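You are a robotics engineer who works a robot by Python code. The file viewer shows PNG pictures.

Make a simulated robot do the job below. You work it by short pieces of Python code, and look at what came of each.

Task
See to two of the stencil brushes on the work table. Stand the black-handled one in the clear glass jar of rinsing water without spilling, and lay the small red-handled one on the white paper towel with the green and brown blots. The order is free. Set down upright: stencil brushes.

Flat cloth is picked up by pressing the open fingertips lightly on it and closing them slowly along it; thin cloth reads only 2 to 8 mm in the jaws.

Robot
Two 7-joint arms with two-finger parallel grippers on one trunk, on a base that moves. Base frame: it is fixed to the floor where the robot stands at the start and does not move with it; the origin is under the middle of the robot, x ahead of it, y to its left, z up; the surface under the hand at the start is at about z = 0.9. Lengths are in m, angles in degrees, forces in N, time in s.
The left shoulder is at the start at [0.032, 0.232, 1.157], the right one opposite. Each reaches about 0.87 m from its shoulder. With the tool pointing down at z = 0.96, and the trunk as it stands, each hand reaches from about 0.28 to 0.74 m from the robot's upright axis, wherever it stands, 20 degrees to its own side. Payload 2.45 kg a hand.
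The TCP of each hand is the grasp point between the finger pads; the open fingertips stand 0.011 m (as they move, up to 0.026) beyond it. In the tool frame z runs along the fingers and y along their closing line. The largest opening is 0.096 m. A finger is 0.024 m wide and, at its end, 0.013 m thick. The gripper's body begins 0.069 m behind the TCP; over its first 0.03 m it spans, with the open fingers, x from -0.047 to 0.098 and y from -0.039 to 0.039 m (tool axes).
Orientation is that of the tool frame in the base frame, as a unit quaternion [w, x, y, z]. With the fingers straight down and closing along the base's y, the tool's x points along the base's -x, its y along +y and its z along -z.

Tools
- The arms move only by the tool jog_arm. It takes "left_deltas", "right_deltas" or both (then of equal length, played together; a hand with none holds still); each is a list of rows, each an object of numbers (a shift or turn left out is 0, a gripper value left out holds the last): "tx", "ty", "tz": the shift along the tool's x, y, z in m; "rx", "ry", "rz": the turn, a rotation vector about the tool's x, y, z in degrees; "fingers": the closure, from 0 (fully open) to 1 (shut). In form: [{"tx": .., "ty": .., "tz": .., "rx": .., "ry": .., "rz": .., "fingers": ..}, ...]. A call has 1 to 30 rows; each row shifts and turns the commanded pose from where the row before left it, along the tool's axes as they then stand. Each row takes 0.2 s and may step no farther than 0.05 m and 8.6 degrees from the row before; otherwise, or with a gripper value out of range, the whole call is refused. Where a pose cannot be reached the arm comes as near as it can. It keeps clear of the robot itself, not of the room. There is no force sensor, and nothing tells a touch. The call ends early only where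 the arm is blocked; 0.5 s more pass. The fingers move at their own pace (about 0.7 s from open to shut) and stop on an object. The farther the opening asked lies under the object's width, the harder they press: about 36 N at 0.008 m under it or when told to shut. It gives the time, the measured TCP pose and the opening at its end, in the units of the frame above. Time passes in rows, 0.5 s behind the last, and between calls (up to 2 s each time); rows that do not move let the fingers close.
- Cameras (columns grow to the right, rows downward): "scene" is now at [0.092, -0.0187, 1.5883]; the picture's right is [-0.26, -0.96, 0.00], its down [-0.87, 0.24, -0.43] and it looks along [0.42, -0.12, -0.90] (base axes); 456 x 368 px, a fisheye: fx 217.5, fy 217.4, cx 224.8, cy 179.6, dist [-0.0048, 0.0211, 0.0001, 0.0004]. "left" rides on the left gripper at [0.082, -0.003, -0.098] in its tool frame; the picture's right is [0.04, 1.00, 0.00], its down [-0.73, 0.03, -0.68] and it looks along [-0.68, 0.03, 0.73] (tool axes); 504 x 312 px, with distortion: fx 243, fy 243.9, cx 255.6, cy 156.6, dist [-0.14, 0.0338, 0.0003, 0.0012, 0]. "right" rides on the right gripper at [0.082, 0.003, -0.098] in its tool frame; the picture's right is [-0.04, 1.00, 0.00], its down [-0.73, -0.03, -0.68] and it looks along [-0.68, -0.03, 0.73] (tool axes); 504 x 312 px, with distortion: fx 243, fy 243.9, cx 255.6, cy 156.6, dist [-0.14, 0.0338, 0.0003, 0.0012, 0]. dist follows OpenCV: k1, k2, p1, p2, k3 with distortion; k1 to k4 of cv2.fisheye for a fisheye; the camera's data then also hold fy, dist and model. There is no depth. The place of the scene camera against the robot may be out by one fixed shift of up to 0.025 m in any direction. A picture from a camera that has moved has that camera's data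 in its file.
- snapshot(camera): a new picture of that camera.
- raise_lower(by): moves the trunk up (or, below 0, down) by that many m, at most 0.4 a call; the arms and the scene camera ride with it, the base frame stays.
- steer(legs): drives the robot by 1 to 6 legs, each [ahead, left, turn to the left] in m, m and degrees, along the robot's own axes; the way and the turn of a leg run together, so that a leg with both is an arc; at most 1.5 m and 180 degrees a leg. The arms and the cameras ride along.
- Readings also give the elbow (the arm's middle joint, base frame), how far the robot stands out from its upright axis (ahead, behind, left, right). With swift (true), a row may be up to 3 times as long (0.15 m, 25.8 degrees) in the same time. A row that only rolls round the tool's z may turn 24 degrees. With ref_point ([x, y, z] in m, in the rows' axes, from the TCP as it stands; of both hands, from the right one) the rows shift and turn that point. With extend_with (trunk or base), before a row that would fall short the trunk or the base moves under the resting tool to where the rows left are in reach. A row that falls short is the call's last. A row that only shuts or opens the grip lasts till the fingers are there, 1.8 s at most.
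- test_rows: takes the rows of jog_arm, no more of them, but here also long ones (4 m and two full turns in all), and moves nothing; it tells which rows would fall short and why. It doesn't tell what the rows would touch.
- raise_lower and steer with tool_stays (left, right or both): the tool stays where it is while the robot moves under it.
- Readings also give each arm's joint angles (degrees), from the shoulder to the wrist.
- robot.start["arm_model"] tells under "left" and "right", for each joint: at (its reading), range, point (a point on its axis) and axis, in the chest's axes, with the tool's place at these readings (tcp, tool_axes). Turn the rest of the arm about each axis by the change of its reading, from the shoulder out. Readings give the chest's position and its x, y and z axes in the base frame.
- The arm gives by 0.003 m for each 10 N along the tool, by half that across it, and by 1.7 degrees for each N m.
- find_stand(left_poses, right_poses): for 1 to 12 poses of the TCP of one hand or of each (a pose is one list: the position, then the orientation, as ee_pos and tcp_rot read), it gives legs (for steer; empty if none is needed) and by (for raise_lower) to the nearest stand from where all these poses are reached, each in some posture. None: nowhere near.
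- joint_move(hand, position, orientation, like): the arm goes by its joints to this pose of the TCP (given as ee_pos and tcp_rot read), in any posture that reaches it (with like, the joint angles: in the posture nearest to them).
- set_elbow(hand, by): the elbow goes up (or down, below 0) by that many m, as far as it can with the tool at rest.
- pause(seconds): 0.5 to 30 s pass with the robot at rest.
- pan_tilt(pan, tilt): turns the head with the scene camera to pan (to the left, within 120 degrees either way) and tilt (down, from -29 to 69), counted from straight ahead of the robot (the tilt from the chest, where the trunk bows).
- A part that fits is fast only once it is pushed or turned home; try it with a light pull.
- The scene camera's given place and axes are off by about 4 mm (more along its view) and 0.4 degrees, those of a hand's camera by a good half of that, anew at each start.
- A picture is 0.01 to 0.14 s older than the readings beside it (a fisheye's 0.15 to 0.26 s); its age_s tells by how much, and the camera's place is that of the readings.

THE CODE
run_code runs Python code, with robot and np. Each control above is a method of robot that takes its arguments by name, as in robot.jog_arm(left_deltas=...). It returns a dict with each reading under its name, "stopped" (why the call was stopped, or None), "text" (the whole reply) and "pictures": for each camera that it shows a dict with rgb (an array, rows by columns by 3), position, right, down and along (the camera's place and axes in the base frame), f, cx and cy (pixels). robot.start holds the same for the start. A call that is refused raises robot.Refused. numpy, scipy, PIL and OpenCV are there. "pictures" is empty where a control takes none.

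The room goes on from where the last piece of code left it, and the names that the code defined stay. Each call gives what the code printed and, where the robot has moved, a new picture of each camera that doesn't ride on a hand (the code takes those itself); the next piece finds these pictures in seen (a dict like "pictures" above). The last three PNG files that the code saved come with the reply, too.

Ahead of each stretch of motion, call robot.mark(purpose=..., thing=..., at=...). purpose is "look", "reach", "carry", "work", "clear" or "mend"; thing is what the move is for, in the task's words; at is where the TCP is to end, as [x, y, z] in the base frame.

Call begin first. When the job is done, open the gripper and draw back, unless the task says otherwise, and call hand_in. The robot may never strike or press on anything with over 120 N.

Request:
begin()

```text
The code runs in /workdir/runs/start0.
t: 0.0
left_ee_pos: [0.3373, 0.1808, 1.2463]
left_tcp_rot: [0.0, 0.0, 1.0, -0.001]
left_gripper_width: 0.096
left_joint angles: [124.4, 43.9, -72.9, 110.5, -52.2, 115.1, -101.1]
left_elbow: [0.2547, 0.4469, 1.3027]
right_ee_pos: [0.3597, -0.1321, 1.3177]
right_tcp_rot: [-0.001, 0.0, 1.0, 0.0]
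right_gripper_width: 0.096
right_joint angles: [137.6, 32.3, -83.6, 92.5, -47.8, 115.1, -107.8]
right_elbow: [0.2509, -0.3901, 1.371]
trunk travel left (down, up): [-0.325, 0.242]
robot x, y, heading: [-0.0007, 0.0007, 0.3]
stands out: [0.407, 0.312, 0.523, 0.46]
chest position: [0.0159, -0.0003, 1.1573]
chest axes: [[0.9982, 0.0, -0.0601], [0.0, 1.0, -0.0004], [0.0601, 0.0004, 0.9982]]
head pan, tilt: [-15.3, 64.2]
at 0 s; pictures: scene
```

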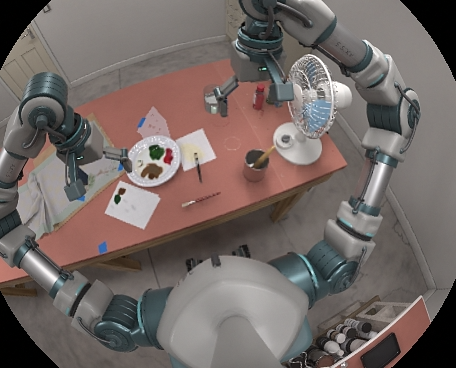

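```python
from PIL import Image
import cv2, json
print(robot.start.keys())
print({k:v for k,v in robot.start['pictures']['scene'].items() if k!='rgb'})
print(robot.start['text'])
print(robot.start['arm_model'])
def save(p,name,scale=3,box=None):
    im=Image.fromarray(np.asarray(p['rgb']).astype(np.uint8))
    if box: im=im.crop(box)
    im=im.resize((int(im.width*scale),int(im.height*scale)),Image.BICUBIC)
    im.save(name)
S0=robot.start['pictures']['scene']
save(S0,'s0.png',5,(80,50,360,250))
L0=robot.snapshot(camera='left'); R0=robot.snapshot(camera='right')
print(L0.keys())
L0=L0['pictures']['left']; R0=R0['pictures']['right']
print({k:v for k,v in L0.items() if k!='rgb'})
save(L0,'l0.png',2.5); save(R0,'r0.png',2.5)
```

```text
dict_keys(['stopped', 'text', 't', 'left_ee_pos', 'left_tcp_rot', 'left_gripper_width', 'left_joint angles', 'left_elbow', 'right_ee_pos', 'right_tcp_rot', 'right_gripper_width', 'right_joint angles', 'right_elbow', 'trunk travel left (down, up)', 'robot x, y, heading', 'stands out', 'chest position', 'chest axes', 'head pan, tilt', 'pictures', 'arm_model'])
{'position': array([ 0.092 , -0.0187,  1.5883]), 'right': array([-0.2646, -0.9644,  0.0013]), 'down': array([-0.87  ,  0.2381, -0.4318]), 'along': array([ 0.4161, -0.1154, -0.902 ]), 'f': 217.5, 'cx': 224.8, 'cy': 179.6, 'fy': 217.4, 'dist': array([-0.0048,  0.0211,  0.0001,  0.0004]), 'model': 'fisheye', 'age_s': 0.184}
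t: 0.0
left_ee_pos: [0.3373, 0.1808, 1.2463]
left_tcp_rot: [0.0, 0.0, 1.0, -0.001]
left_gripper_width: 0.096
left_joint angles: [124.4, 43.9, -72.9, 110.5, -52.2, 115.1, -101.1]
left_elbow: [0.2547, 0.4469, 1.3027]
right_ee_pos: [0.3597, -0.1321, 1.3177]
right_tcp_rot: [-0.001, 0.0, 1.0, 0.0]
right_gripper_width: 0.096
right_joint angles: [137.6, 32.3, -83.6, 92.5, -47.8, 115.1, -107.8]
right_elbow: [0.2509, -0.3901, 1.371]
trunk travel left (down, up): [-0.325, 0.242]
robot x, y, heading: [-0.0007, 0.0007, 0.3]
stands out: [0.407, 0.312, 0.523, 0.46]
chest position: [0.0159, -0.0003, 1.1573]
chest axes: [[0.9982, 0.0, -0.0601], [0.0, 1.0, -0.0004], [0.0601, 0.0004, 0.9982]]
head pan, tilt: [-15.3, 64.2]
{'left': {'at': [124.39, 43.87, -72.94, 110.47, -52.19, 115.13, -101.15], 'range': [[-66.0, 170.0], [-23.0, 147.0], [-147.0, 147.0], [2.0, 144.0], [-164.0, 164.0], [-115.0, 115.0], [-172.0, 172.0]], 'point': [[0.0159, 0.161, 0.0011], [0.0159, 0.2319, 0.0012], [0.077, 0.3033, 0.0433], [0.2311, 0.4488, 0.1605], [0.267, 0.3711, 0.2229], [0.2987, 0.1798, 0.3166], [0.3022, 0.1798, 0.2617]], 'axis': [[0.0, -1.0, -0.0004], [-0.5677, -0.0003, 0.8232], [-0.5935, -0.6928, -0.4096], [0.7101, -0.2112, -0.6717], [-0.1474, 0.8882, -0.4352], [0.9793, 0.1929, 0.062], [-0.0632, 0.0003, 0.998]], 'slides': [False, False, False, False, False, False, False], 'tcp': [0.3118, 0.1797, 0.1104], 'tool_axes': [[-0.998, 0.0004, -0.0632], [0.0005, 1.0, -0.0003], [0.0632, -0.0003, -0.998]]}, 'right': {'at': [137.62, 32.34, -83.57, 92.46, -47.76, 115.14, -107.77], 'range': [[-66.0, 170.0], [-23.0, 147.0], [-147.0, 147.0], [2.0, 144.0], [-164.0, 164.0], [-115.0, 115.0], [-172.0, 172.0]], 'point': [[0.0159, -0.1619, 0.001], [0.0159, -0.2328, 0.001], [0.0743, -0.2879, 0.0654], [0.2189, -0.3909, 0.2301],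 [0.2618, -0.3188, 0.2945], [0.3155, -0.1332, 0.3898], [0.319, -0.1331, 0.3349]], 'axis': [[0.0, -1.0, -0.0004], [0.741, 0.0003, -0.6715], [0.5674, -0.5351, 0.6259], [-0.7766, -0.0949, 0.6228], [0.2493, 0.8616, 0.4421], [-0.9504, 0.3054, -0.0592], [0.0625, 0.001, -0.998]], 'slides': [False, False, False, False, False, False, False], 'tcp': [0.3284, -0.133, 0.1836], 'tool_axes': [[-0.998, 0.0002, -0.0625], [0.0001, 1.0, 0.001], [0.0625, 0.001, -0.998]]}}
dict_keys(['stopped', 'text', 'taken', 'pictures'])
{'position': array([0.2556, 0.1759, 1.3434]), 'right': array([-3.850e-02,  9.992e-01, -8.000e-04]), 'down': array([0.7334, 0.0288, 0.6792]), 'along': array([ 0.6787,  0.0256, -0.7339]), 'f': 243.0, 'cx': 255.6, 'cy': 156.6, 'fy': 243.9, 'dist': array([-0.14  ,  0.0338,  0.0003,  0.0012,  0.    ]), 'model': 'radial', 'age_s': 0.023}
at 0 s; pictures: s0.png, l0.png, r0.png
```

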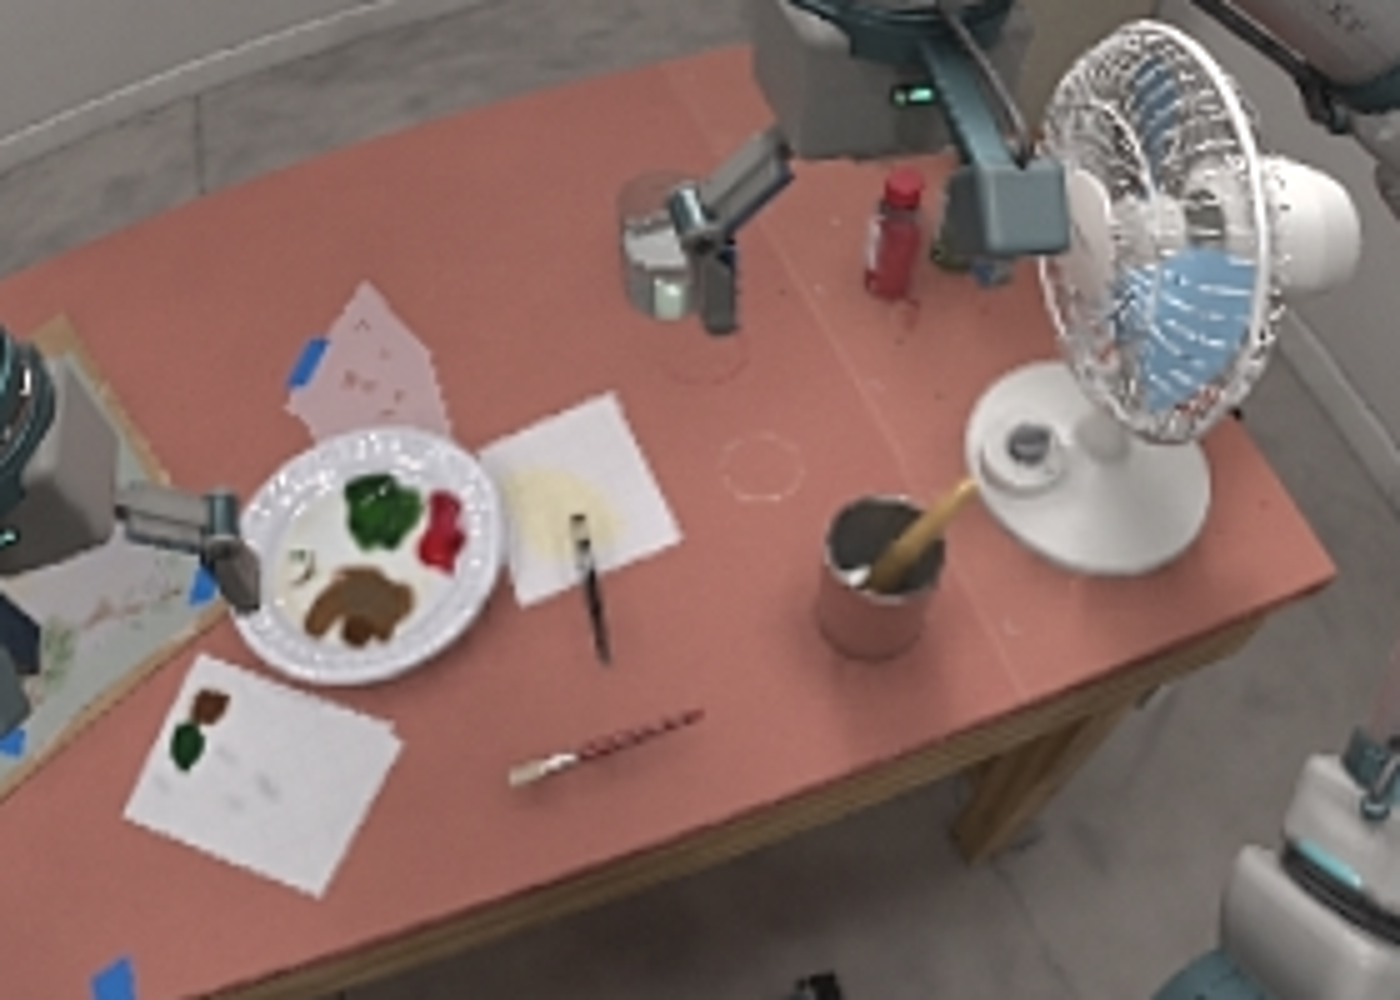

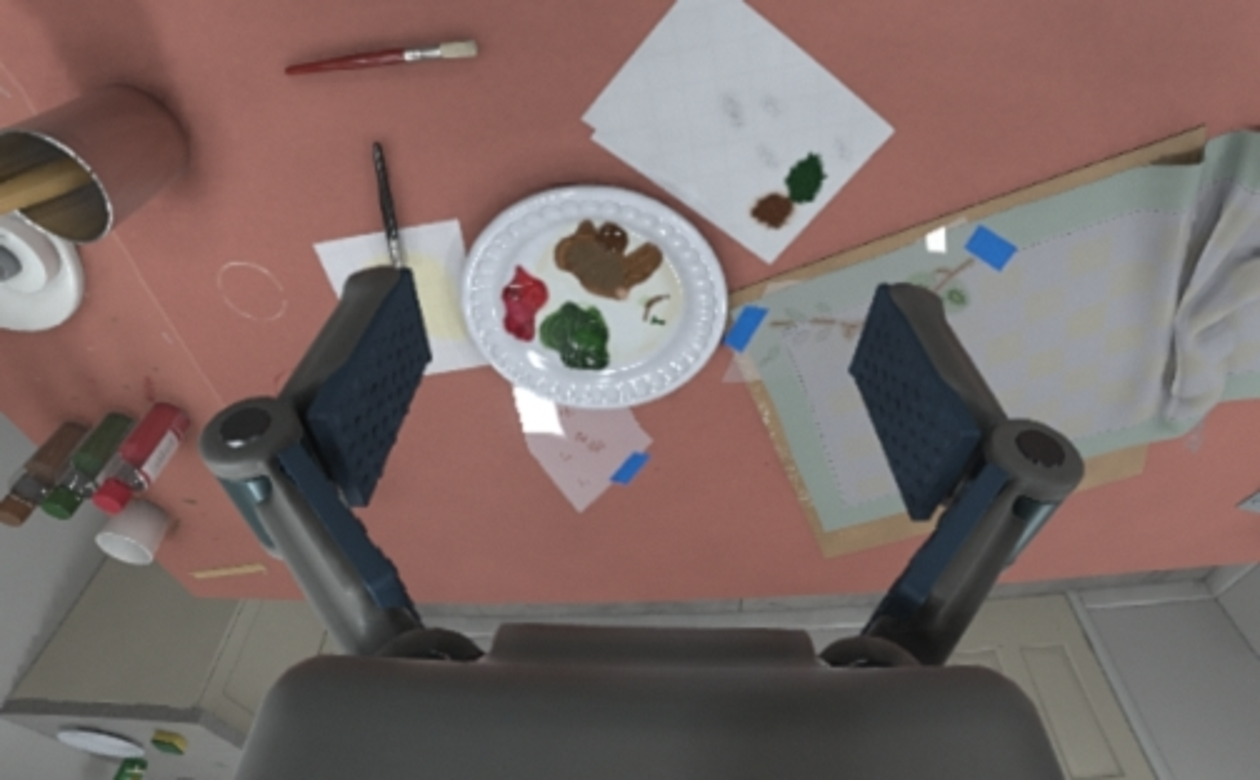

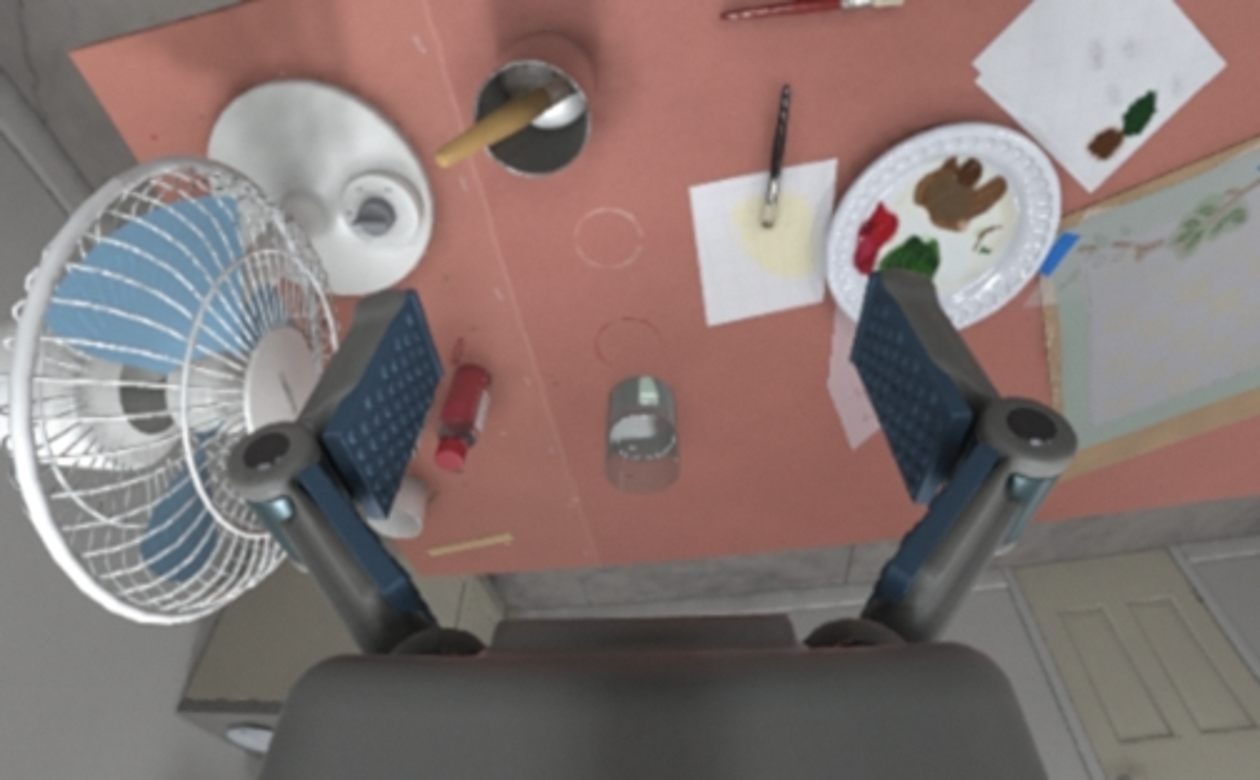

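```python
from scipy.spatial.transform import Rotation as Rot
from scipy.optimize import least_squares
def Kof(p): return np.array([[p['f'],0,p['cx']],[0,p['fy'],p['cy']],[0,0,1.]])
def Rof(p):
    M=np.stack([p['right'],p['down'],p['along']],1).astype(float)
    u,s,vt=np.linalg.svd(M); return u@vt
def ray(p,uv):
    pts=np.array([[uv]],float)
    if p['model']=='fisheye':
        n=cv2.fisheye.undistortPoints(pts,Kof(p),np.array(p['dist'],float))[0,0]
    else:
        n=cv2.undistortPointsIter(pts,Kof(p),np.array(p['dist'],float),None,None,(3,100,1e-9))[0,0]
    d=Rof(p)@np.array([n[0],n[1],1.]); return d/np.linalg.norm(d)
def proj(p,X):
    X=np.atleast_2d(np.array(X,float))
    c=(X-p['position'])@Rof(p)
    if p['model']=='fisheye':
        uv=cv2.fisheye.projectPoints(c[:,None,:],np.zeros(3),np.zeros(3),Kof(p),np.array(p['dist'],float))[0][:,0]
    else:
        uv=cv2.projectPoints(c,np.zeros(3),np.zeros(3),Kof(p),np.array(p['dist'],float))[0][:,0]
    return uv
def onz(p,uv,z):
    d=ray(p,uv); o=p['position']; return o+d*(z-o[2])/d[2]
def tri(obs):
    A=np.zeros((3,3));b=np.zeros(3)
    for p,uv in obs:
        d=ray(p,uv);M=np.eye(3)-np.outer(d,d);A+=M;b+=M@p['position']
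    X=np.linalg.solve(A,b)
    return X,[np.round(proj(p,X)[0]-np.array(uv),1) for p,uv in obs]
def crop(p,box,scale,name=None,grid=10):
    from PIL import ImageDraw
    im=Image.fromarray(np.asarray(p['rgb']).astype(np.uint8)).crop(box)
    im=im.resize((int(im.width*scale),int(im.height*scale)),Image.BICUBIC)
    d=ImageDraw.Draw(im)
    for u in range((box[0]//grid+1)*grid,box[2],grid):
        x=(u-box[0]+.5)*scale; d.line([x,0,x,8],fill='yellow'); d.text((x+2,8),str(u),fill='yellow')
    for v in range((box[1]//grid+1)*grid,box[3],grid):
        y=(v-box[1]+.5)*scale; d.line([0,y,8,y],fill='yellow'); d.text((10,y-5),str(v),fill='yellow')
    if name: im.save(name)
    return im
np.set_printoptions(precision=4,suppress=True)
# rough
def s(u,v): return (80+u/5-.5,50+v/5-.5)
def h(u,v): return (u/2.5-.5,v/2.5-.5)
P={'redtail':[(S0,s(704,714)),(L0,h(286,71)),(R0,h(723,17))],
'redtip':[(S0,s(511,778)),(L0,h(477,48))],
'blacktail':[(S0,s(606,661)),(L0,h(377,143)),(R0,h(786,86))],
'blacktip':[(S0,s(578,514)),(R0,h(768,227))],
'towelA':[(S0,s(124,817)),(L0,h(894,130)),(R0,h(1226,64))],
'towelB':[(S0,s(200,653)),(L0,h(771,263)),(R0,h(1091,192))],
'towelC':[(S0,s(403,742)),(L0,h(582,119)),(R0,h(972,65))],
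'tw2A':[(S0,s(521,606)),(L0,h(458,219)),(R0,h(837,158))],
'tw2B':[(S0,s(682,539)),(L0,h(314,244)),(R0,h(689,187))],
'tw2C':[(S0,s(613,392)),(R0,h(708,326))],
'ochre':[(S0,s(972,486)),(R0,h(440,161))],
'redcap':[(S0,s(905,182)),(L0,h(108,498)),(R0,h(450,459))],
}
for k,o in P.items():
    print(k,tri(o))
    if len(o)==3: print('   LR',tri(o[1:]))
crop(R0,(220,130,300,210),11,'a.png')
crop(S0,(185,70,245,130),14,'b.png')
crop(R0,(270,0,370,110),9,'c.png')
```

```text
redtail (array([ 0.3668, -0.074 ,  0.9006]), [array([-1.4,  0.4]), array([-0.8,  0.9]), array([-2. , -0.7])])
   LR (array([ 0.3663, -0.0707,  0.903 ]), [array([0.2, 0.9]), array([-0.1, -0.8])])
redtip (array([0.36  , 0.0623, 0.8811]), [array([-0.2,  0.9]), array([-0.6,  1.7])])
blacktail (array([ 0.4222, -0.0189,  0.8984]), [array([-1. ,  0.9]), array([-1. ,  1.1]), array([-1.2,  0.2])])
   LR (array([ 0.4211, -0.0166,  0.8981]), [array([0.1, 0.5]), array([-0. , -0.4])])
blacktip (array([ 0.5334, -0.0276,  0.9271]), [array([-0.3, -0.4]), array([-0.4, -0.7])])
towelA (array([0.3966, 0.362 , 0.8984]), [array([-1.9,  0.4]), array([-3.4, -0.1]), array([-0.9, -0.1])])
   LR (array([0.3988, 0.3722, 0.89  ]), [array([-0., -0.]), array([-0.,  0.])])
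towelB (array([0.5164, 0.2908, 0.8948]), [array([-1.9,  0.5]), array([-2.7, -0.2]), array([-1.1,  0.2])])
   LR (array([0.5185, 0.2977, 0.8903]), [array([-0. , -0.3]), array([0. , 0.3])])
towelC (array([0.4038, 0.136 , 0.8936]), [array([-1.5,  0.3]), array([-1.5,  0.5]), array([-1.5, -0.5])])
   LR (array([0.4036, 0.1388, 0.8942]), [array([0.1, 0.6]), array([-0. , -0.5])])
tw2A (array([0.486 , 0.0332, 0.8937]), [array([-1.4,  0.6]), array([-1.2,  0.3]), array([-1.5,  0.1])])
   LR (array([0.4851, 0.0361, 0.8947]), [array([0. , 0.1]), array([-0. , -0.1])])
tw2B (array([ 0.5105, -0.097 ,  0.8927]), [array([-0.7,  0.3]), array([-0.4,  0.3]), array([-1. , -0.1])])
   LR (array([ 0.5096, -0.095 ,  0.8941]), [array([0.1, 0.3]), array([-0. , -0.3])])
tw2C (array([ 0.6435, -0.0769,  0.9218]), [array([-0.3, -0.5]), array([-0.3, -0.9])])
ochre (array([ 0.4262, -0.2729,  1.0197]), [array([-0.5, -0. ]), array([-1. , -0.2])])
redcap (array([ 0.7222, -0.3399,  1.019 ]), [array([-0.4, -0.3]), array([0.1, 0.9]), array([-0.7, -1.5])])
   LR (array([ 0.7218, -0.3385,  1.0203]), [array([0.2, 1.3]), array([-0.3, -1.2])])
at 0 s; pictures: a.png, b.png, c.png
```

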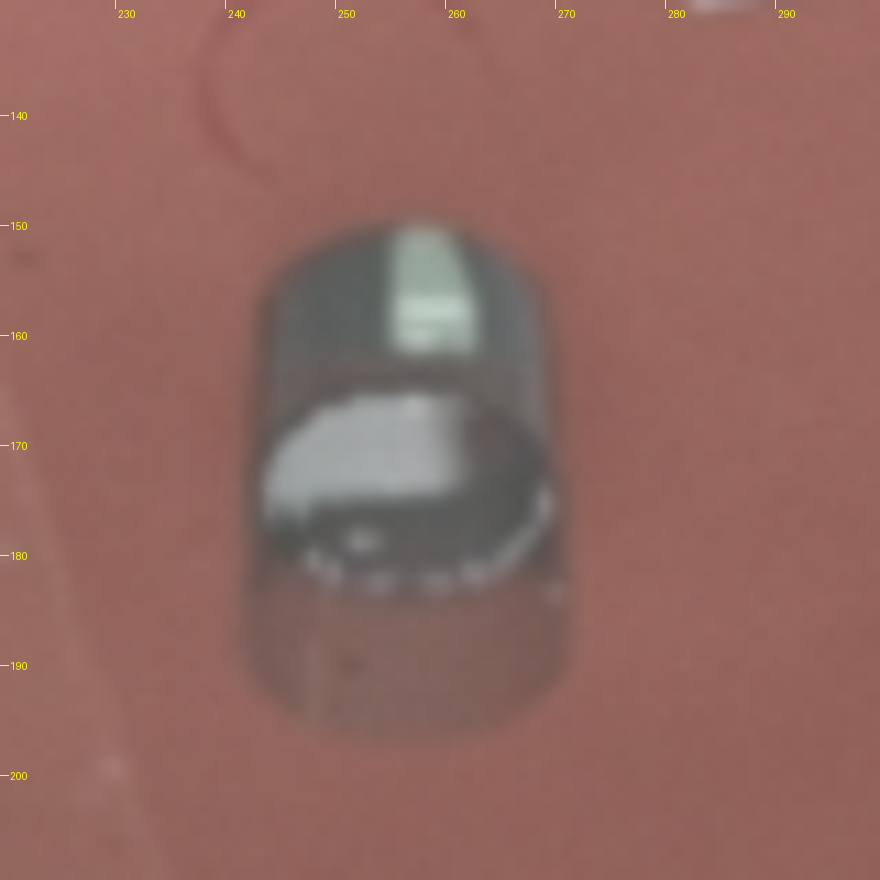

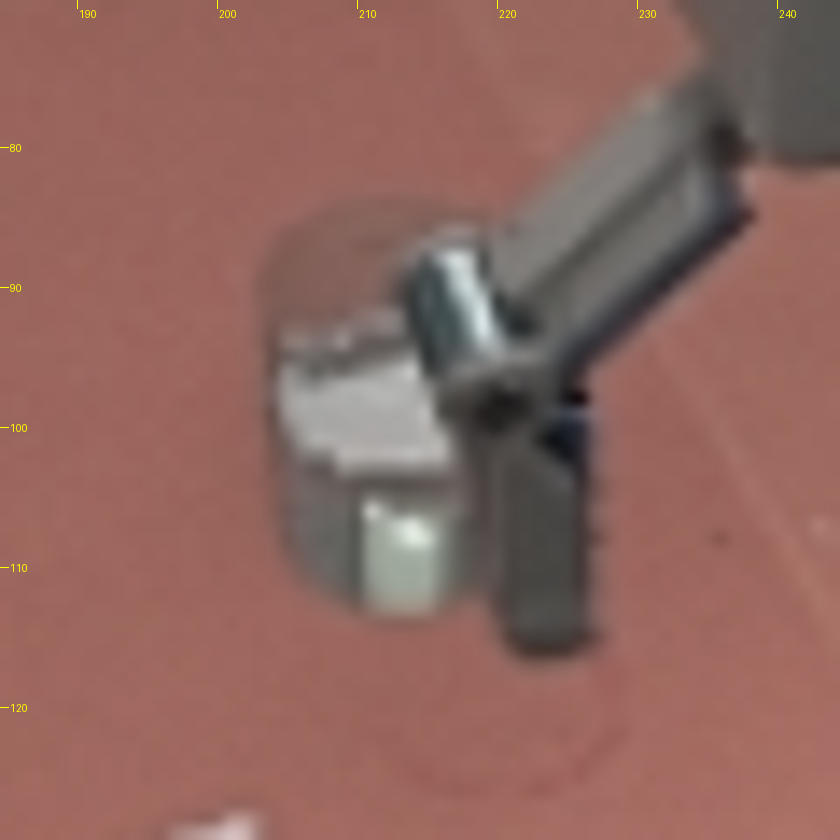

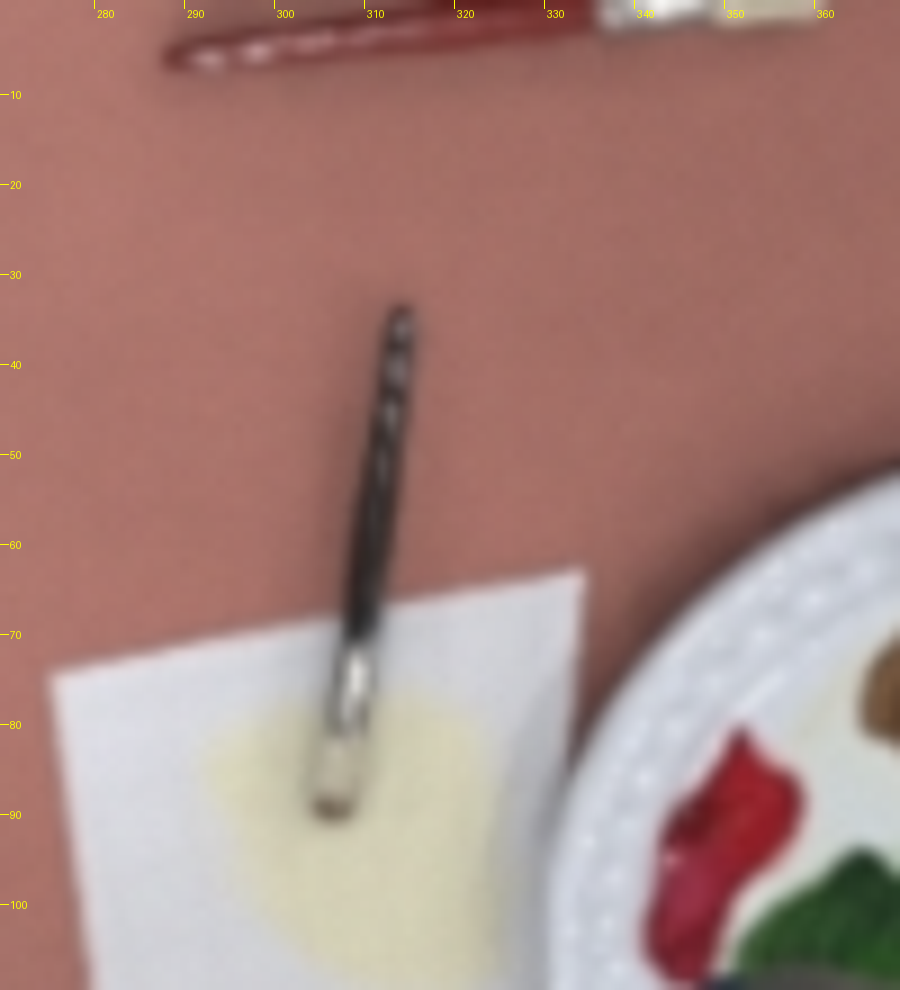

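```python
ZT=0.894
th=np.linspace(0,2*np.pi,361)
def circ(c,r,z): return np.stack([c[0]+r*np.cos(th),c[1]+r*np.sin(th),z+0*th],1)
def resj(x):
    cx,cy,r,zt,zw=x
    b=proj(R0,circ((cx,cy),r,ZT)); t=proj(R0,circ((cx,cy),r,zt)); w=proj(R0,circ((cx,cy),r-0.003,zw))
    return [b[:,1].min()-149.3,b[:,0].min()-242.6,b[:,0].max()-269.3,t[:,1].max()-197,t[:,0].min()-241.2,t[:,0].max()-271.5,w[:,1].min()-165.3,w[:,1].max()-183.3]
r=least_squares(resj,[0.75,-0.15,0.035,1.0,0.95]);print(r.x,r.fun)
J=r.x
for z in (ZT,J[3],J[4]):
    c=proj(S0,circ(J[:2],J[2],z));print(z,c.min(0),c.max(0))
for n,p,uv in [('bt R',R0,(313.7,33)),('bf R',R0,(308.8,70.5)),('bb R',R0,(307.3,81)),('btip R',R0,(306,90.5)),('bt L',L0,h(377,143)),
  ('rt R',R0,(287.3,5.7)),('rt L',L0,h(286,71)),('rf L',L0,h(404,56)),('rtip L',L0,h(477,48))]:
    print(n,onz(p,uv,ZT+0.005))
for n,uv in [('A',h(894,130)),('B',h(771,263)),('C',h(582,119)),('C2',h(591,137)),('green',h(806,178)),('brown',h(772,210))]:
    print(n,onz(L0,uv,ZT))
for n,uv in [('A',s(124,817)),('B',s(200,653)),('C',s(403,742)),('D',s(322,898)),('edge1',s(190,995)),('edge2',s(1335,572)),('fanbase',s(1090,470))]:
    print(n,onz(S0,uv,ZT))
print('can top',tri([(S0,s(885,549)),(R0,h(533,117)),]))
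print('fan hub',tri([(S0,s(1085,225)),(R0,h(285,385)),]))
crop(L0,(100,0,210,110),9,'a.png')
save(S0,'b.png',3)
```

```text
[ 0.772  -0.148   0.0396  1.002   0.9552] [-0.0087  0.1156  0.2324  0.0132 -0.0475 -0.2627 -0.0742  0.0744]
0.894 [203.163  100.6195] [221.0603 113.1101]
1.0020104963667413 [201.1966  82.4463] [220.7484  94.7961]
0.9551569631819413 [202.08    90.6604] [220.8883 103.1152]
bt R [ 0.4199 -0.0172  0.899 ]
bf R [ 0.5011 -0.0202  0.899 ]
bb R [ 0.5264 -0.0213  0.899 ]
btip R [ 0.5504 -0.0222  0.899 ]
bt L [ 0.4198 -0.0162  0.899 ]
rt R [ 0.3673 -0.0727  0.899 ]
rt L [ 0.3657 -0.0729  0.899 ]
rf L [0.3579 0.0162 0.899 ]
rtip L [0.3531 0.0681 0.899 ]
A [0.3975 0.3704 0.894 ]
B [0.5171 0.2969 0.894 ]
C [0.4026 0.1387 0.894 ]
C2 [0.4159 0.1451 0.894 ]
green [0.4401 0.3113 0.894 ]
brown [0.4685 0.2892 0.894 ]
A [0.3983 0.3559 0.894 ]
B [0.5169 0.2827 0.894 ]
C [0.4035 0.1303 0.894 ]
D [0.3053 0.2059 0.894 ]
edge1 [0.2573 0.3151 0.894 ]
edge2 [ 0.349  -0.6114  0.894 ]
fanbase [ 0.491  -0.4348  0.894 ]
can top (array([ 0.4077, -0.2091,  0.9981]), [array([-0.5, -0.1]), array([-0.9, -0.5])])
fan hub (array([ 0.4995, -0.3506,  1.1645]), [array([-0.5,  0.8]), array([-1.3,  1.6])])
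at 0 s; pictures: a.png, b.png
```

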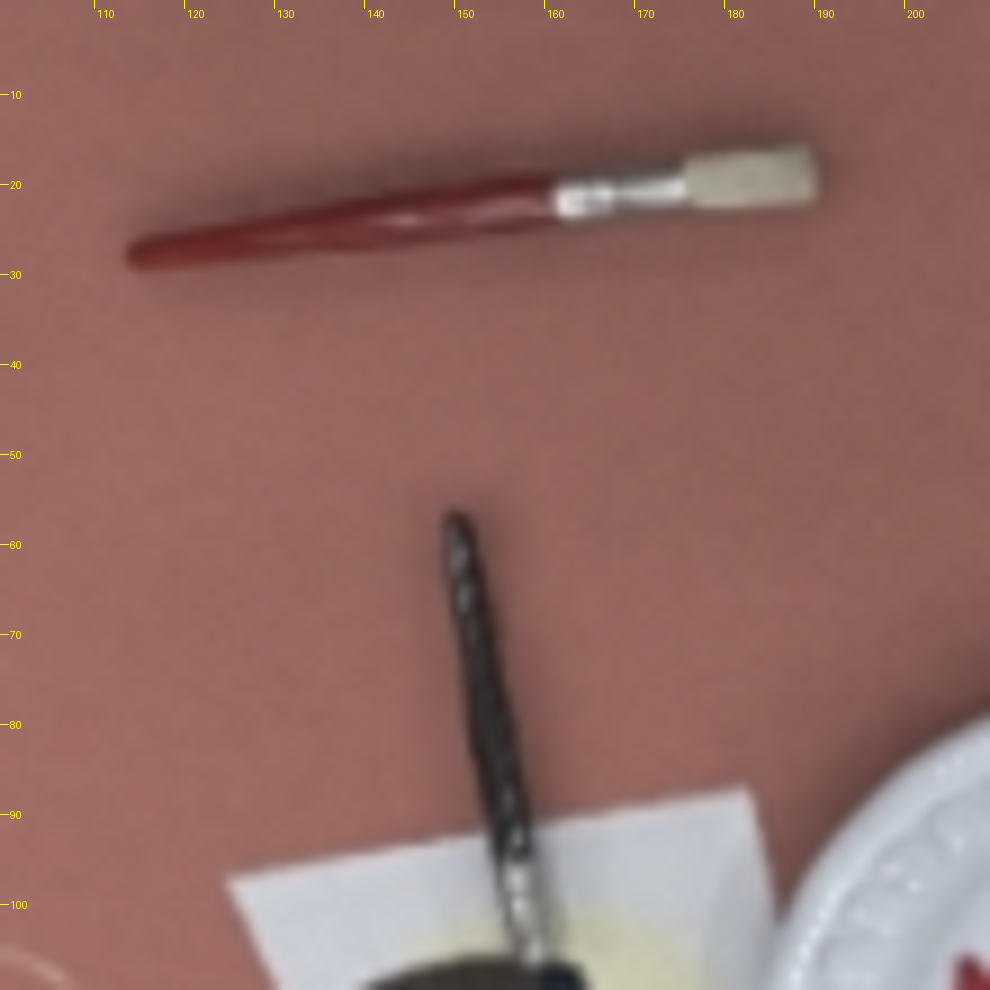

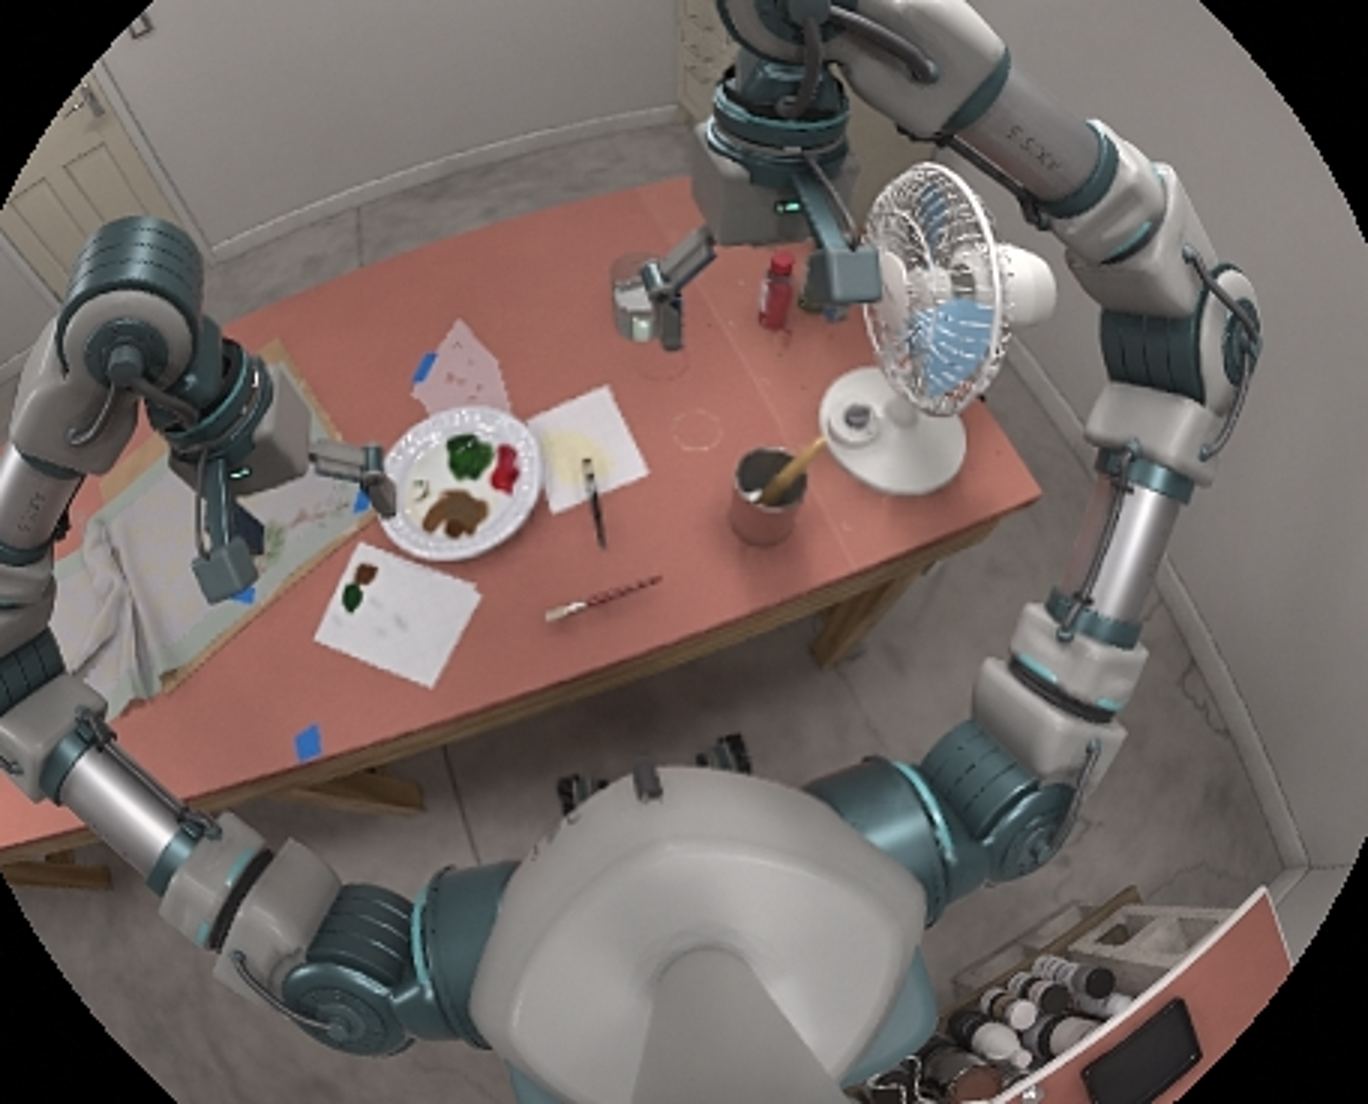

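```python
AM=robot.start['arm_model']
ST=dict(robot.start)
def upd(r):
    for k,v in r.items():
        if k not in('pictures',): ST[k]=v
    return r
def q2R(q): return Rot.from_quat([q[1],q[2],q[3],q[0]]).as_matrix()
def R2q(R):
    q=Rot.from_matrix(R).as_quat(); return [float(q[3]),float(q[0]),float(q[1]),float(q[2])]
def fk(hand,q,st=None):
    st=st or ST; m=AM[hand]
    C=np.array(st['chest axes']).T; c=np.array(st['chest position'])
    R=np.eye(3);t=np.zeros(3);pts=[]
    for i in range(7):
        a=np.array(m['axis'][i]);a=a/np.linalg.norm(a);p=np.array(m['point'][i])
        pts.append(c+C@(R@p+t))
        Ri=Rot.from_rotvec(a*np.radians(q[i]-m['at'][i])).as_matrix()
        t=R@(p-Ri@p)+t;R=R@Ri
    return c+C@(R@np.array(m['tcp'])+t), C@R@np.array(m['tool_axes']).T, np.array(pts)
print(fk('left',ST['left_joint angles']))
def ik(hand,p,R,q0,w=0.00002):
    rg=np.array(AM[hand]['range']);q0=np.clip(np.array(q0,float),rg[:,0]+.01,rg[:,1]-.01)
    def f(q):
        P_,R_,_=fk(hand,q); return np.r_[P_-p,0.2*Rot.from_matrix(R_@R.T).as_rotvec(),w*(q-q0)]
    r=least_squares(f,q0,bounds=(rg[:,0],rg[:,1])); return r.x,np.linalg.norm(r.fun[:6])
def frame(z,x):
    z=np.array(z,float);z/=np.linalg.norm(z);x=np.array(x,float);x-=z*(x@z);x/=np.linalg.norm(x)
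    return np.stack([x,np.cross(z,x),z],1)
def dirv(az,el): 
    az,el=np.radians([az,el]);return np.array([np.cos(az)*np.cos(el),np.sin(az)*np.cos(el),np.sin(el)])
Rpick=frame(dirv(-2.2,-60),[0,0,-1]); Ppick=np.array([0.436,-0.018,0.924])
q,e=ik('left',Ppick,Rpick,ST['left_joint angles']);print('pick',q.round(0),e,fk('left',q)[2][[3,5]])
qp=q
for el in(-30,-36,-42):
  for az in(-25,-35,-45):
    Rj=frame(dirv(az,el),[0,0,1])
    for zz in (1.025,1.14):
        Pj=np.array([0.772,-0.148,zz])+0.005*dirv(az,0)
        q0=qp.copy();q0[6]+=180
        q,e=ik('left',Pj,Rj,q0);print(el,az,zz,q.round(0),round(e,4),fk('left',q)[2][3])
Rj=frame(dirv(-30,-40),[0,0,1])
poses=[list(Ppick)+R2q(Rpick),[0.776,-0.15,1.025]+R2q(Rj),[0.776,-0.15,1.14]+R2q(Rj)]
poses=[[float(x) for x in p] for p in poses]
print(robot.find_stand(left_poses=poses))
```

```text
(array([0.3337, 0.1795, 1.2488]), array([[-1.    , -0.0003,  0.0041],
       [-0.0004,  1.    , -0.0015],
       [-0.0041, -0.0016, -1.    ]]), array([[0.0318, 0.1607, 1.1574],
       [0.0318, 0.2316, 1.1574],
       [0.0953, 0.3031, 1.1958],
       [0.2561, 0.4487, 1.3034],
       [0.2956, 0.371 , 1.3637],
       [0.3328, 0.1798, 1.4555],
       [0.333 , 0.1797, 1.4004]]))
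pick [  94.   16. -100.  118. -124.   87.  -77.] 1.5085964129349394e-05 [[ 0.37    0.298   1.1538]
 [ 0.3327 -0.014   1.1029]]
-30 -25 1.025 [  91.  -16.  -93.   24. -115.   31.   31.] 0.0001 [0.3524 0.1058 1.1438]
-30 -25 1.14 [ 101.  -21.  -82.   13. -107.   39.   15.] 0.0008 [0.3377 0.079  1.2013]
-30 -35 1.025 [  89.  -15.  -80.   21. -103.   30.    1.] 0.0002 [0.3543 0.1118 1.1363]
-30 -35 1.14 [ 99. -20. -72.  12. -99.  39.  -6.] 0.0022 [0.3426 0.089  1.2007]
-30 -45 1.025 [ 88. -18. -63.  11. -92.  34. -32.] 0.0053 [0.3499 0.0999 1.1409]
-30 -45 1.14 [ 98. -18. -63.  11. -92.  41. -25.] 0.009 [0.3476 0.1    1.1993]
-36 -25 1.025 [  91.  -22.  -84.   11. -108.   35.   14.] 0.0061 [0.3374 0.0725 1.1503]
-36 -25 1.14 [ 102.  -22.  -79.   11. -106.   44.   12.] 0.0122 [0.334  0.0738 1.2076]
-36 -35 1.025 [  90.  -20.  -75.   11. -101.   36.   -7.] 0.0075 [0.3436 0.0849 1.15  ]
-36 -35 1.14 [ 101.  -20.  -72.   11. -100.   44.   -5.] 0.0135 [0.3402 0.086  1.2072]
-36 -45 1.025 [ 90. -19. -66.  11. -95.  38. -26.] 0.0138 [0.3487 0.0963 1.149 ]
-36 -45 1.14 [100. -18. -65.  11. -94.  45. -21.] 0.0194 [0.3455 0.0973 1.2058]
-42 -25 1.025 [  92.  -23.  -82.   11. -108.   41.   12.] 0.017 [0.3374 0.0723 1.1566]
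-42 -25 1.14 [ 102.  -22.  -78.   11. -106.   48.   11.] 0.0245 [0.3334 0.0743 1.2125]
-42 -35 1.025 [  92.  -21.  -74.   11. -102.   41.   -5.] 0.0182 [0.3428 0.0831 1.1564]
-42 -35 1.14 [ 102.  -20.  -72.   11. -100.   48.   -4.] 0.0256 [0.3388 0.0849 1.2122]
-42 -45 1.025 [ 91. -19. -68.  11. -97.  42. -22.] 0.0236 [0.3475 0.0934 1.1556]
-42 -45 1.14 [101. -19. -66.  11. -96.  50. -19.] 0.0306 [0.3436 0.0949 1.2112]
{'stopped': None, 'text': 'legs: [[0.15, -0.075, 0.0]]\nby: 0.1', 'legs': [[0.15, -0.075, 0.0]], 'by': 0.1, 'pictures': {}}
at 0 s; pictures: scene
```

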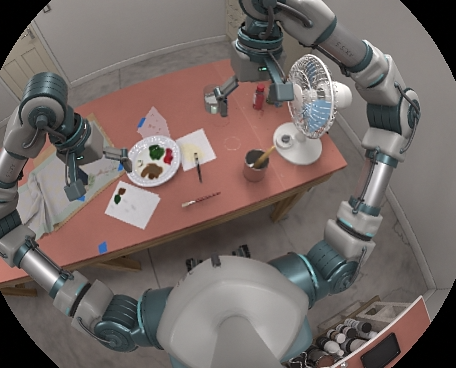

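```python
def s3(u,v): return (u/3-.5,v/3-.5)
# fan rim fit
rimS=[s(1145,22),s(1205,55),s(1245,130),s(1263,220),s(1262,320),s(1232,400),s(1180,438)]
rimR=[h(185,160),h(110,190),h(55,260),h(22,370),h(28,470),h(70,560),h(130,612),h(190,618)]
def rim(x):
    n=dirv(x[3],x[4]);a=np.cross(n,[0,0,1]);a/=np.linalg.norm(a);b=np.cross(n,a)
    return x[:3]+x[5]*(np.outer(np.cos(th),a)+np.outer(np.sin(th),b))
def rf(x):
    c=rim(x);o=[]
    for p,pts in((S0,rimS),(R0,rimR)):
        uv=proj(p,c)
        o+=[np.linalg.norm(uv-np.array(k),axis=1).min() for k in pts]
    return o
r=least_squares(rf,[0.5,-0.39,1.165,90,0,0.14],diff_step=1e-2);FAN=r.x;print(FAN,np.round(r.fun,1))
for n,uv,z in [('wheel l',s3(580,775),0.1),('wheel r',s3(725,737),0.1),('leg r',s3(825,665),0),('leg l',s3(420,800),0),('shelf corner .9',s3(1268,890),0.9),('shelf corner .7',s3(1268,890),0.7),('shelf edge .9',s3(1010,1095),0.9),('low shelf',s3(900,1030),0.2)]:
    print(n,onz(S0,uv,z))
for turn in(-12,-15):
    Rz=Rot.from_euler('z',turn,degrees=True).as_matrix()
    keep=dict(ST)
    ST['chest axes']=(np.array(keep['chest axes'])@Rz.T);ST['chest position']=Rz@np.array(keep['chest position'])
    P_,R_,pts=fk('right',ST['right_joint angles'])
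    print('turn',turn,'right->fan',[round(np.linalg.norm(rim(FAN)-k,axis=1).min(),3) for k in list(pts)+[P_]])
    q,e=ik('left',Ppick,Rpick,ST['left_joint angles']);print('pick',q.round(0),round(e,4),fk('left',q)[2][3]);qp=q
    for az in(-25,-35):
        Rj=frame(dirv(az,-37),[0,0,1])
        for zz in (1.02,1.14):
            q0=qp.copy();q0[6]+=150
            q,e=ik('left',np.array([0.772,-0.148,zz]),Rj,q0);print(az,zz,q.round(0),round(e,4),fk('left',q)[2][3])
    for pp in([0.359,0.005,0.922],[0.40,0.255,0.922]):
        q,e=ik('left',np.array(pp),frame([0,0,-1],[0,-1,0]),qp);print(pp,q.round(0),round(e,4),fk('left',q)[2][3])
    ST.update(keep)
```

```text
[ 0.5015 -0.3893  1.1611 86.8845  1.7979  0.1323] [1.8 0.3 0.3 0.3 1.1 1.5 0.8 0.7 0.4 1.3 1.1 0.3 0.7 2.2 0.8]
wheel l [0.2695 0.1548 0.1   ]
wheel r [ 0.2704 -0.1855  0.1   ]
leg r [ 0.3854 -0.4946  0.    ]
leg l [0.302  0.5813 0.    ]
shelf corner .9 [-0.293  -0.7273  0.9   ]
shelf corner .7 [-0.4048 -0.9331  0.7   ]
shelf edge .9 [-0.3318 -0.2802  0.9   ]
low shelf [-0.4859 -0.3477  0.2   ]
turn -12 right->fan [np.float64(0.431), np.float64(0.414), np.float64(0.35), np.float64(0.273), np.float64(0.26), np.float64(0.333), np.float64(0.294), np.float64(0.213)]
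pick [  92.   29.  -99.  127. -125.   93.  -70.] 0.0 [0.4166 0.2899 1.1468]
-25 1.02 [  93.    8.  -92.   52. -124.   45.   46.] 0.0 [0.4198 0.1669 1.1544]
-25 1.14 [ 101.    6.  -85.   48. -116.   54.   36.] 0.0 [0.4139 0.1557 1.2091]
-35 1.02 [  91.   11.  -87.   52. -115.   41.   28.] 0.0 [0.4215 0.181  1.1448]
-35 1.14 [  99.    8.  -80.   47. -109.   51.   20.] 0.0 [0.4174 0.1677 1.199 ]
[0.359, 0.005, 0.922] [ 85.  34. -87. 126. -96.  93.  14.] 0.0 [0.4068 0.3194 1.1177]
[0.4, 0.255, 0.922] [ 93.  80. -96. 132. -94.  86. -26.] 0.0 [0.2362 0.5267 1.1543]
turn -15 right->fan [np.float64(0.438), np.float64(0.426), np.float64(0.365), np.float64(0.294), np.float64(0.274), np.float64(0.329), np.float64(0.288), np.float64(0.204)]
pick [  92.   32.  -99.  129. -125.   94.  -68.] 0.0 [0.4276 0.2869 1.1452]
-25 1.02 [  93.   14.  -93.   58. -126.   47.   50.] 0.0 [0.4332 0.1773 1.156 ]
-25 1.14 [ 102.   12.  -86.   54. -118.   56.   40.] 0.0 [0.428  0.1676 1.2093]
-35 1.02 [  91.   16.  -89.   57. -117.   41.   33.] 0.0 [0.4344 0.1922 1.1473]
-35 1.14 [  99.   14.  -81.   53. -111.   52.   24.] 0.0 [0.431  0.1804 1.1986]
[0.359, 0.005, 0.922] [ 85.  37. -87. 129. -96.  92.  16.] 0.0 [0.4175 0.3177 1.1187]
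[0.4, 0.255, 0.922] [ 94.  85. -96. 134. -94.  86. -25.] 0.0 [0.2373 0.5273 1.1544]
at 0 s; pictures: none, as the robot has not moved
```

```python
print(onz(S0,(215,256),0.85))
robot.mark(purpose='reach',thing='black-handled stencil brush',at=[0.447,-0.018,0.922])
r=upd(robot.steer(legs=[[0.04,0,-6]]));print(r['text'])
S1=r['pictures'].get('scene') or robot.snapshot(camera='scene')['pictures']['scene']
def snap(c): return robot.snapshot(camera=c)['pictures'][c]
L1=snap('left');R1=snap('right');S1=snap('scene')
save(L1,'l.png',2.5);save(R1,'r.png',2.5)
```

```text
[ 0.1681 -0.0066  0.85  ]
t: 1.5
left_ee_pos: [0.394, 0.1431, 1.2458]
left_tcp_rot: [0.0, 0.052, 0.999, 0.0]
left_gripper_width: 0.096
left_joint angles: [124.4, 43.8, -72.9, 110.4, -52.1, 115.2, -101.1]
left_elbow: [0.342, 0.4193, 1.3032]
right_ee_pos: [0.3827, -0.1693, 1.3181]
right_tcp_rot: [0.0, 0.053, 0.999, 0.0]
right_gripper_width: 0.096
right_joint angles: [137.6, 32.3, -83.6, 92.4, -47.7, 115.2, -107.7]
right_elbow: [0.2473, -0.4158, 1.3737]
trunk travel left (down, up): [-0.325, 0.242]
robot x, y, heading: [0.0381, -0.0019, -5.9]
stands out: [0.406, 0.293, 0.523, 0.46]
chest position: [0.0541, -0.0018, 1.1582]
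chest axes: [[0.9928, -0.1041, -0.0594], [0.1042, 0.9946, -0.0005], [0.0591, -0.0057, 0.9982]]
head pan, tilt: [-15.3, 64.2]
at 2 s; pictures: scene, l.png, r.png
```

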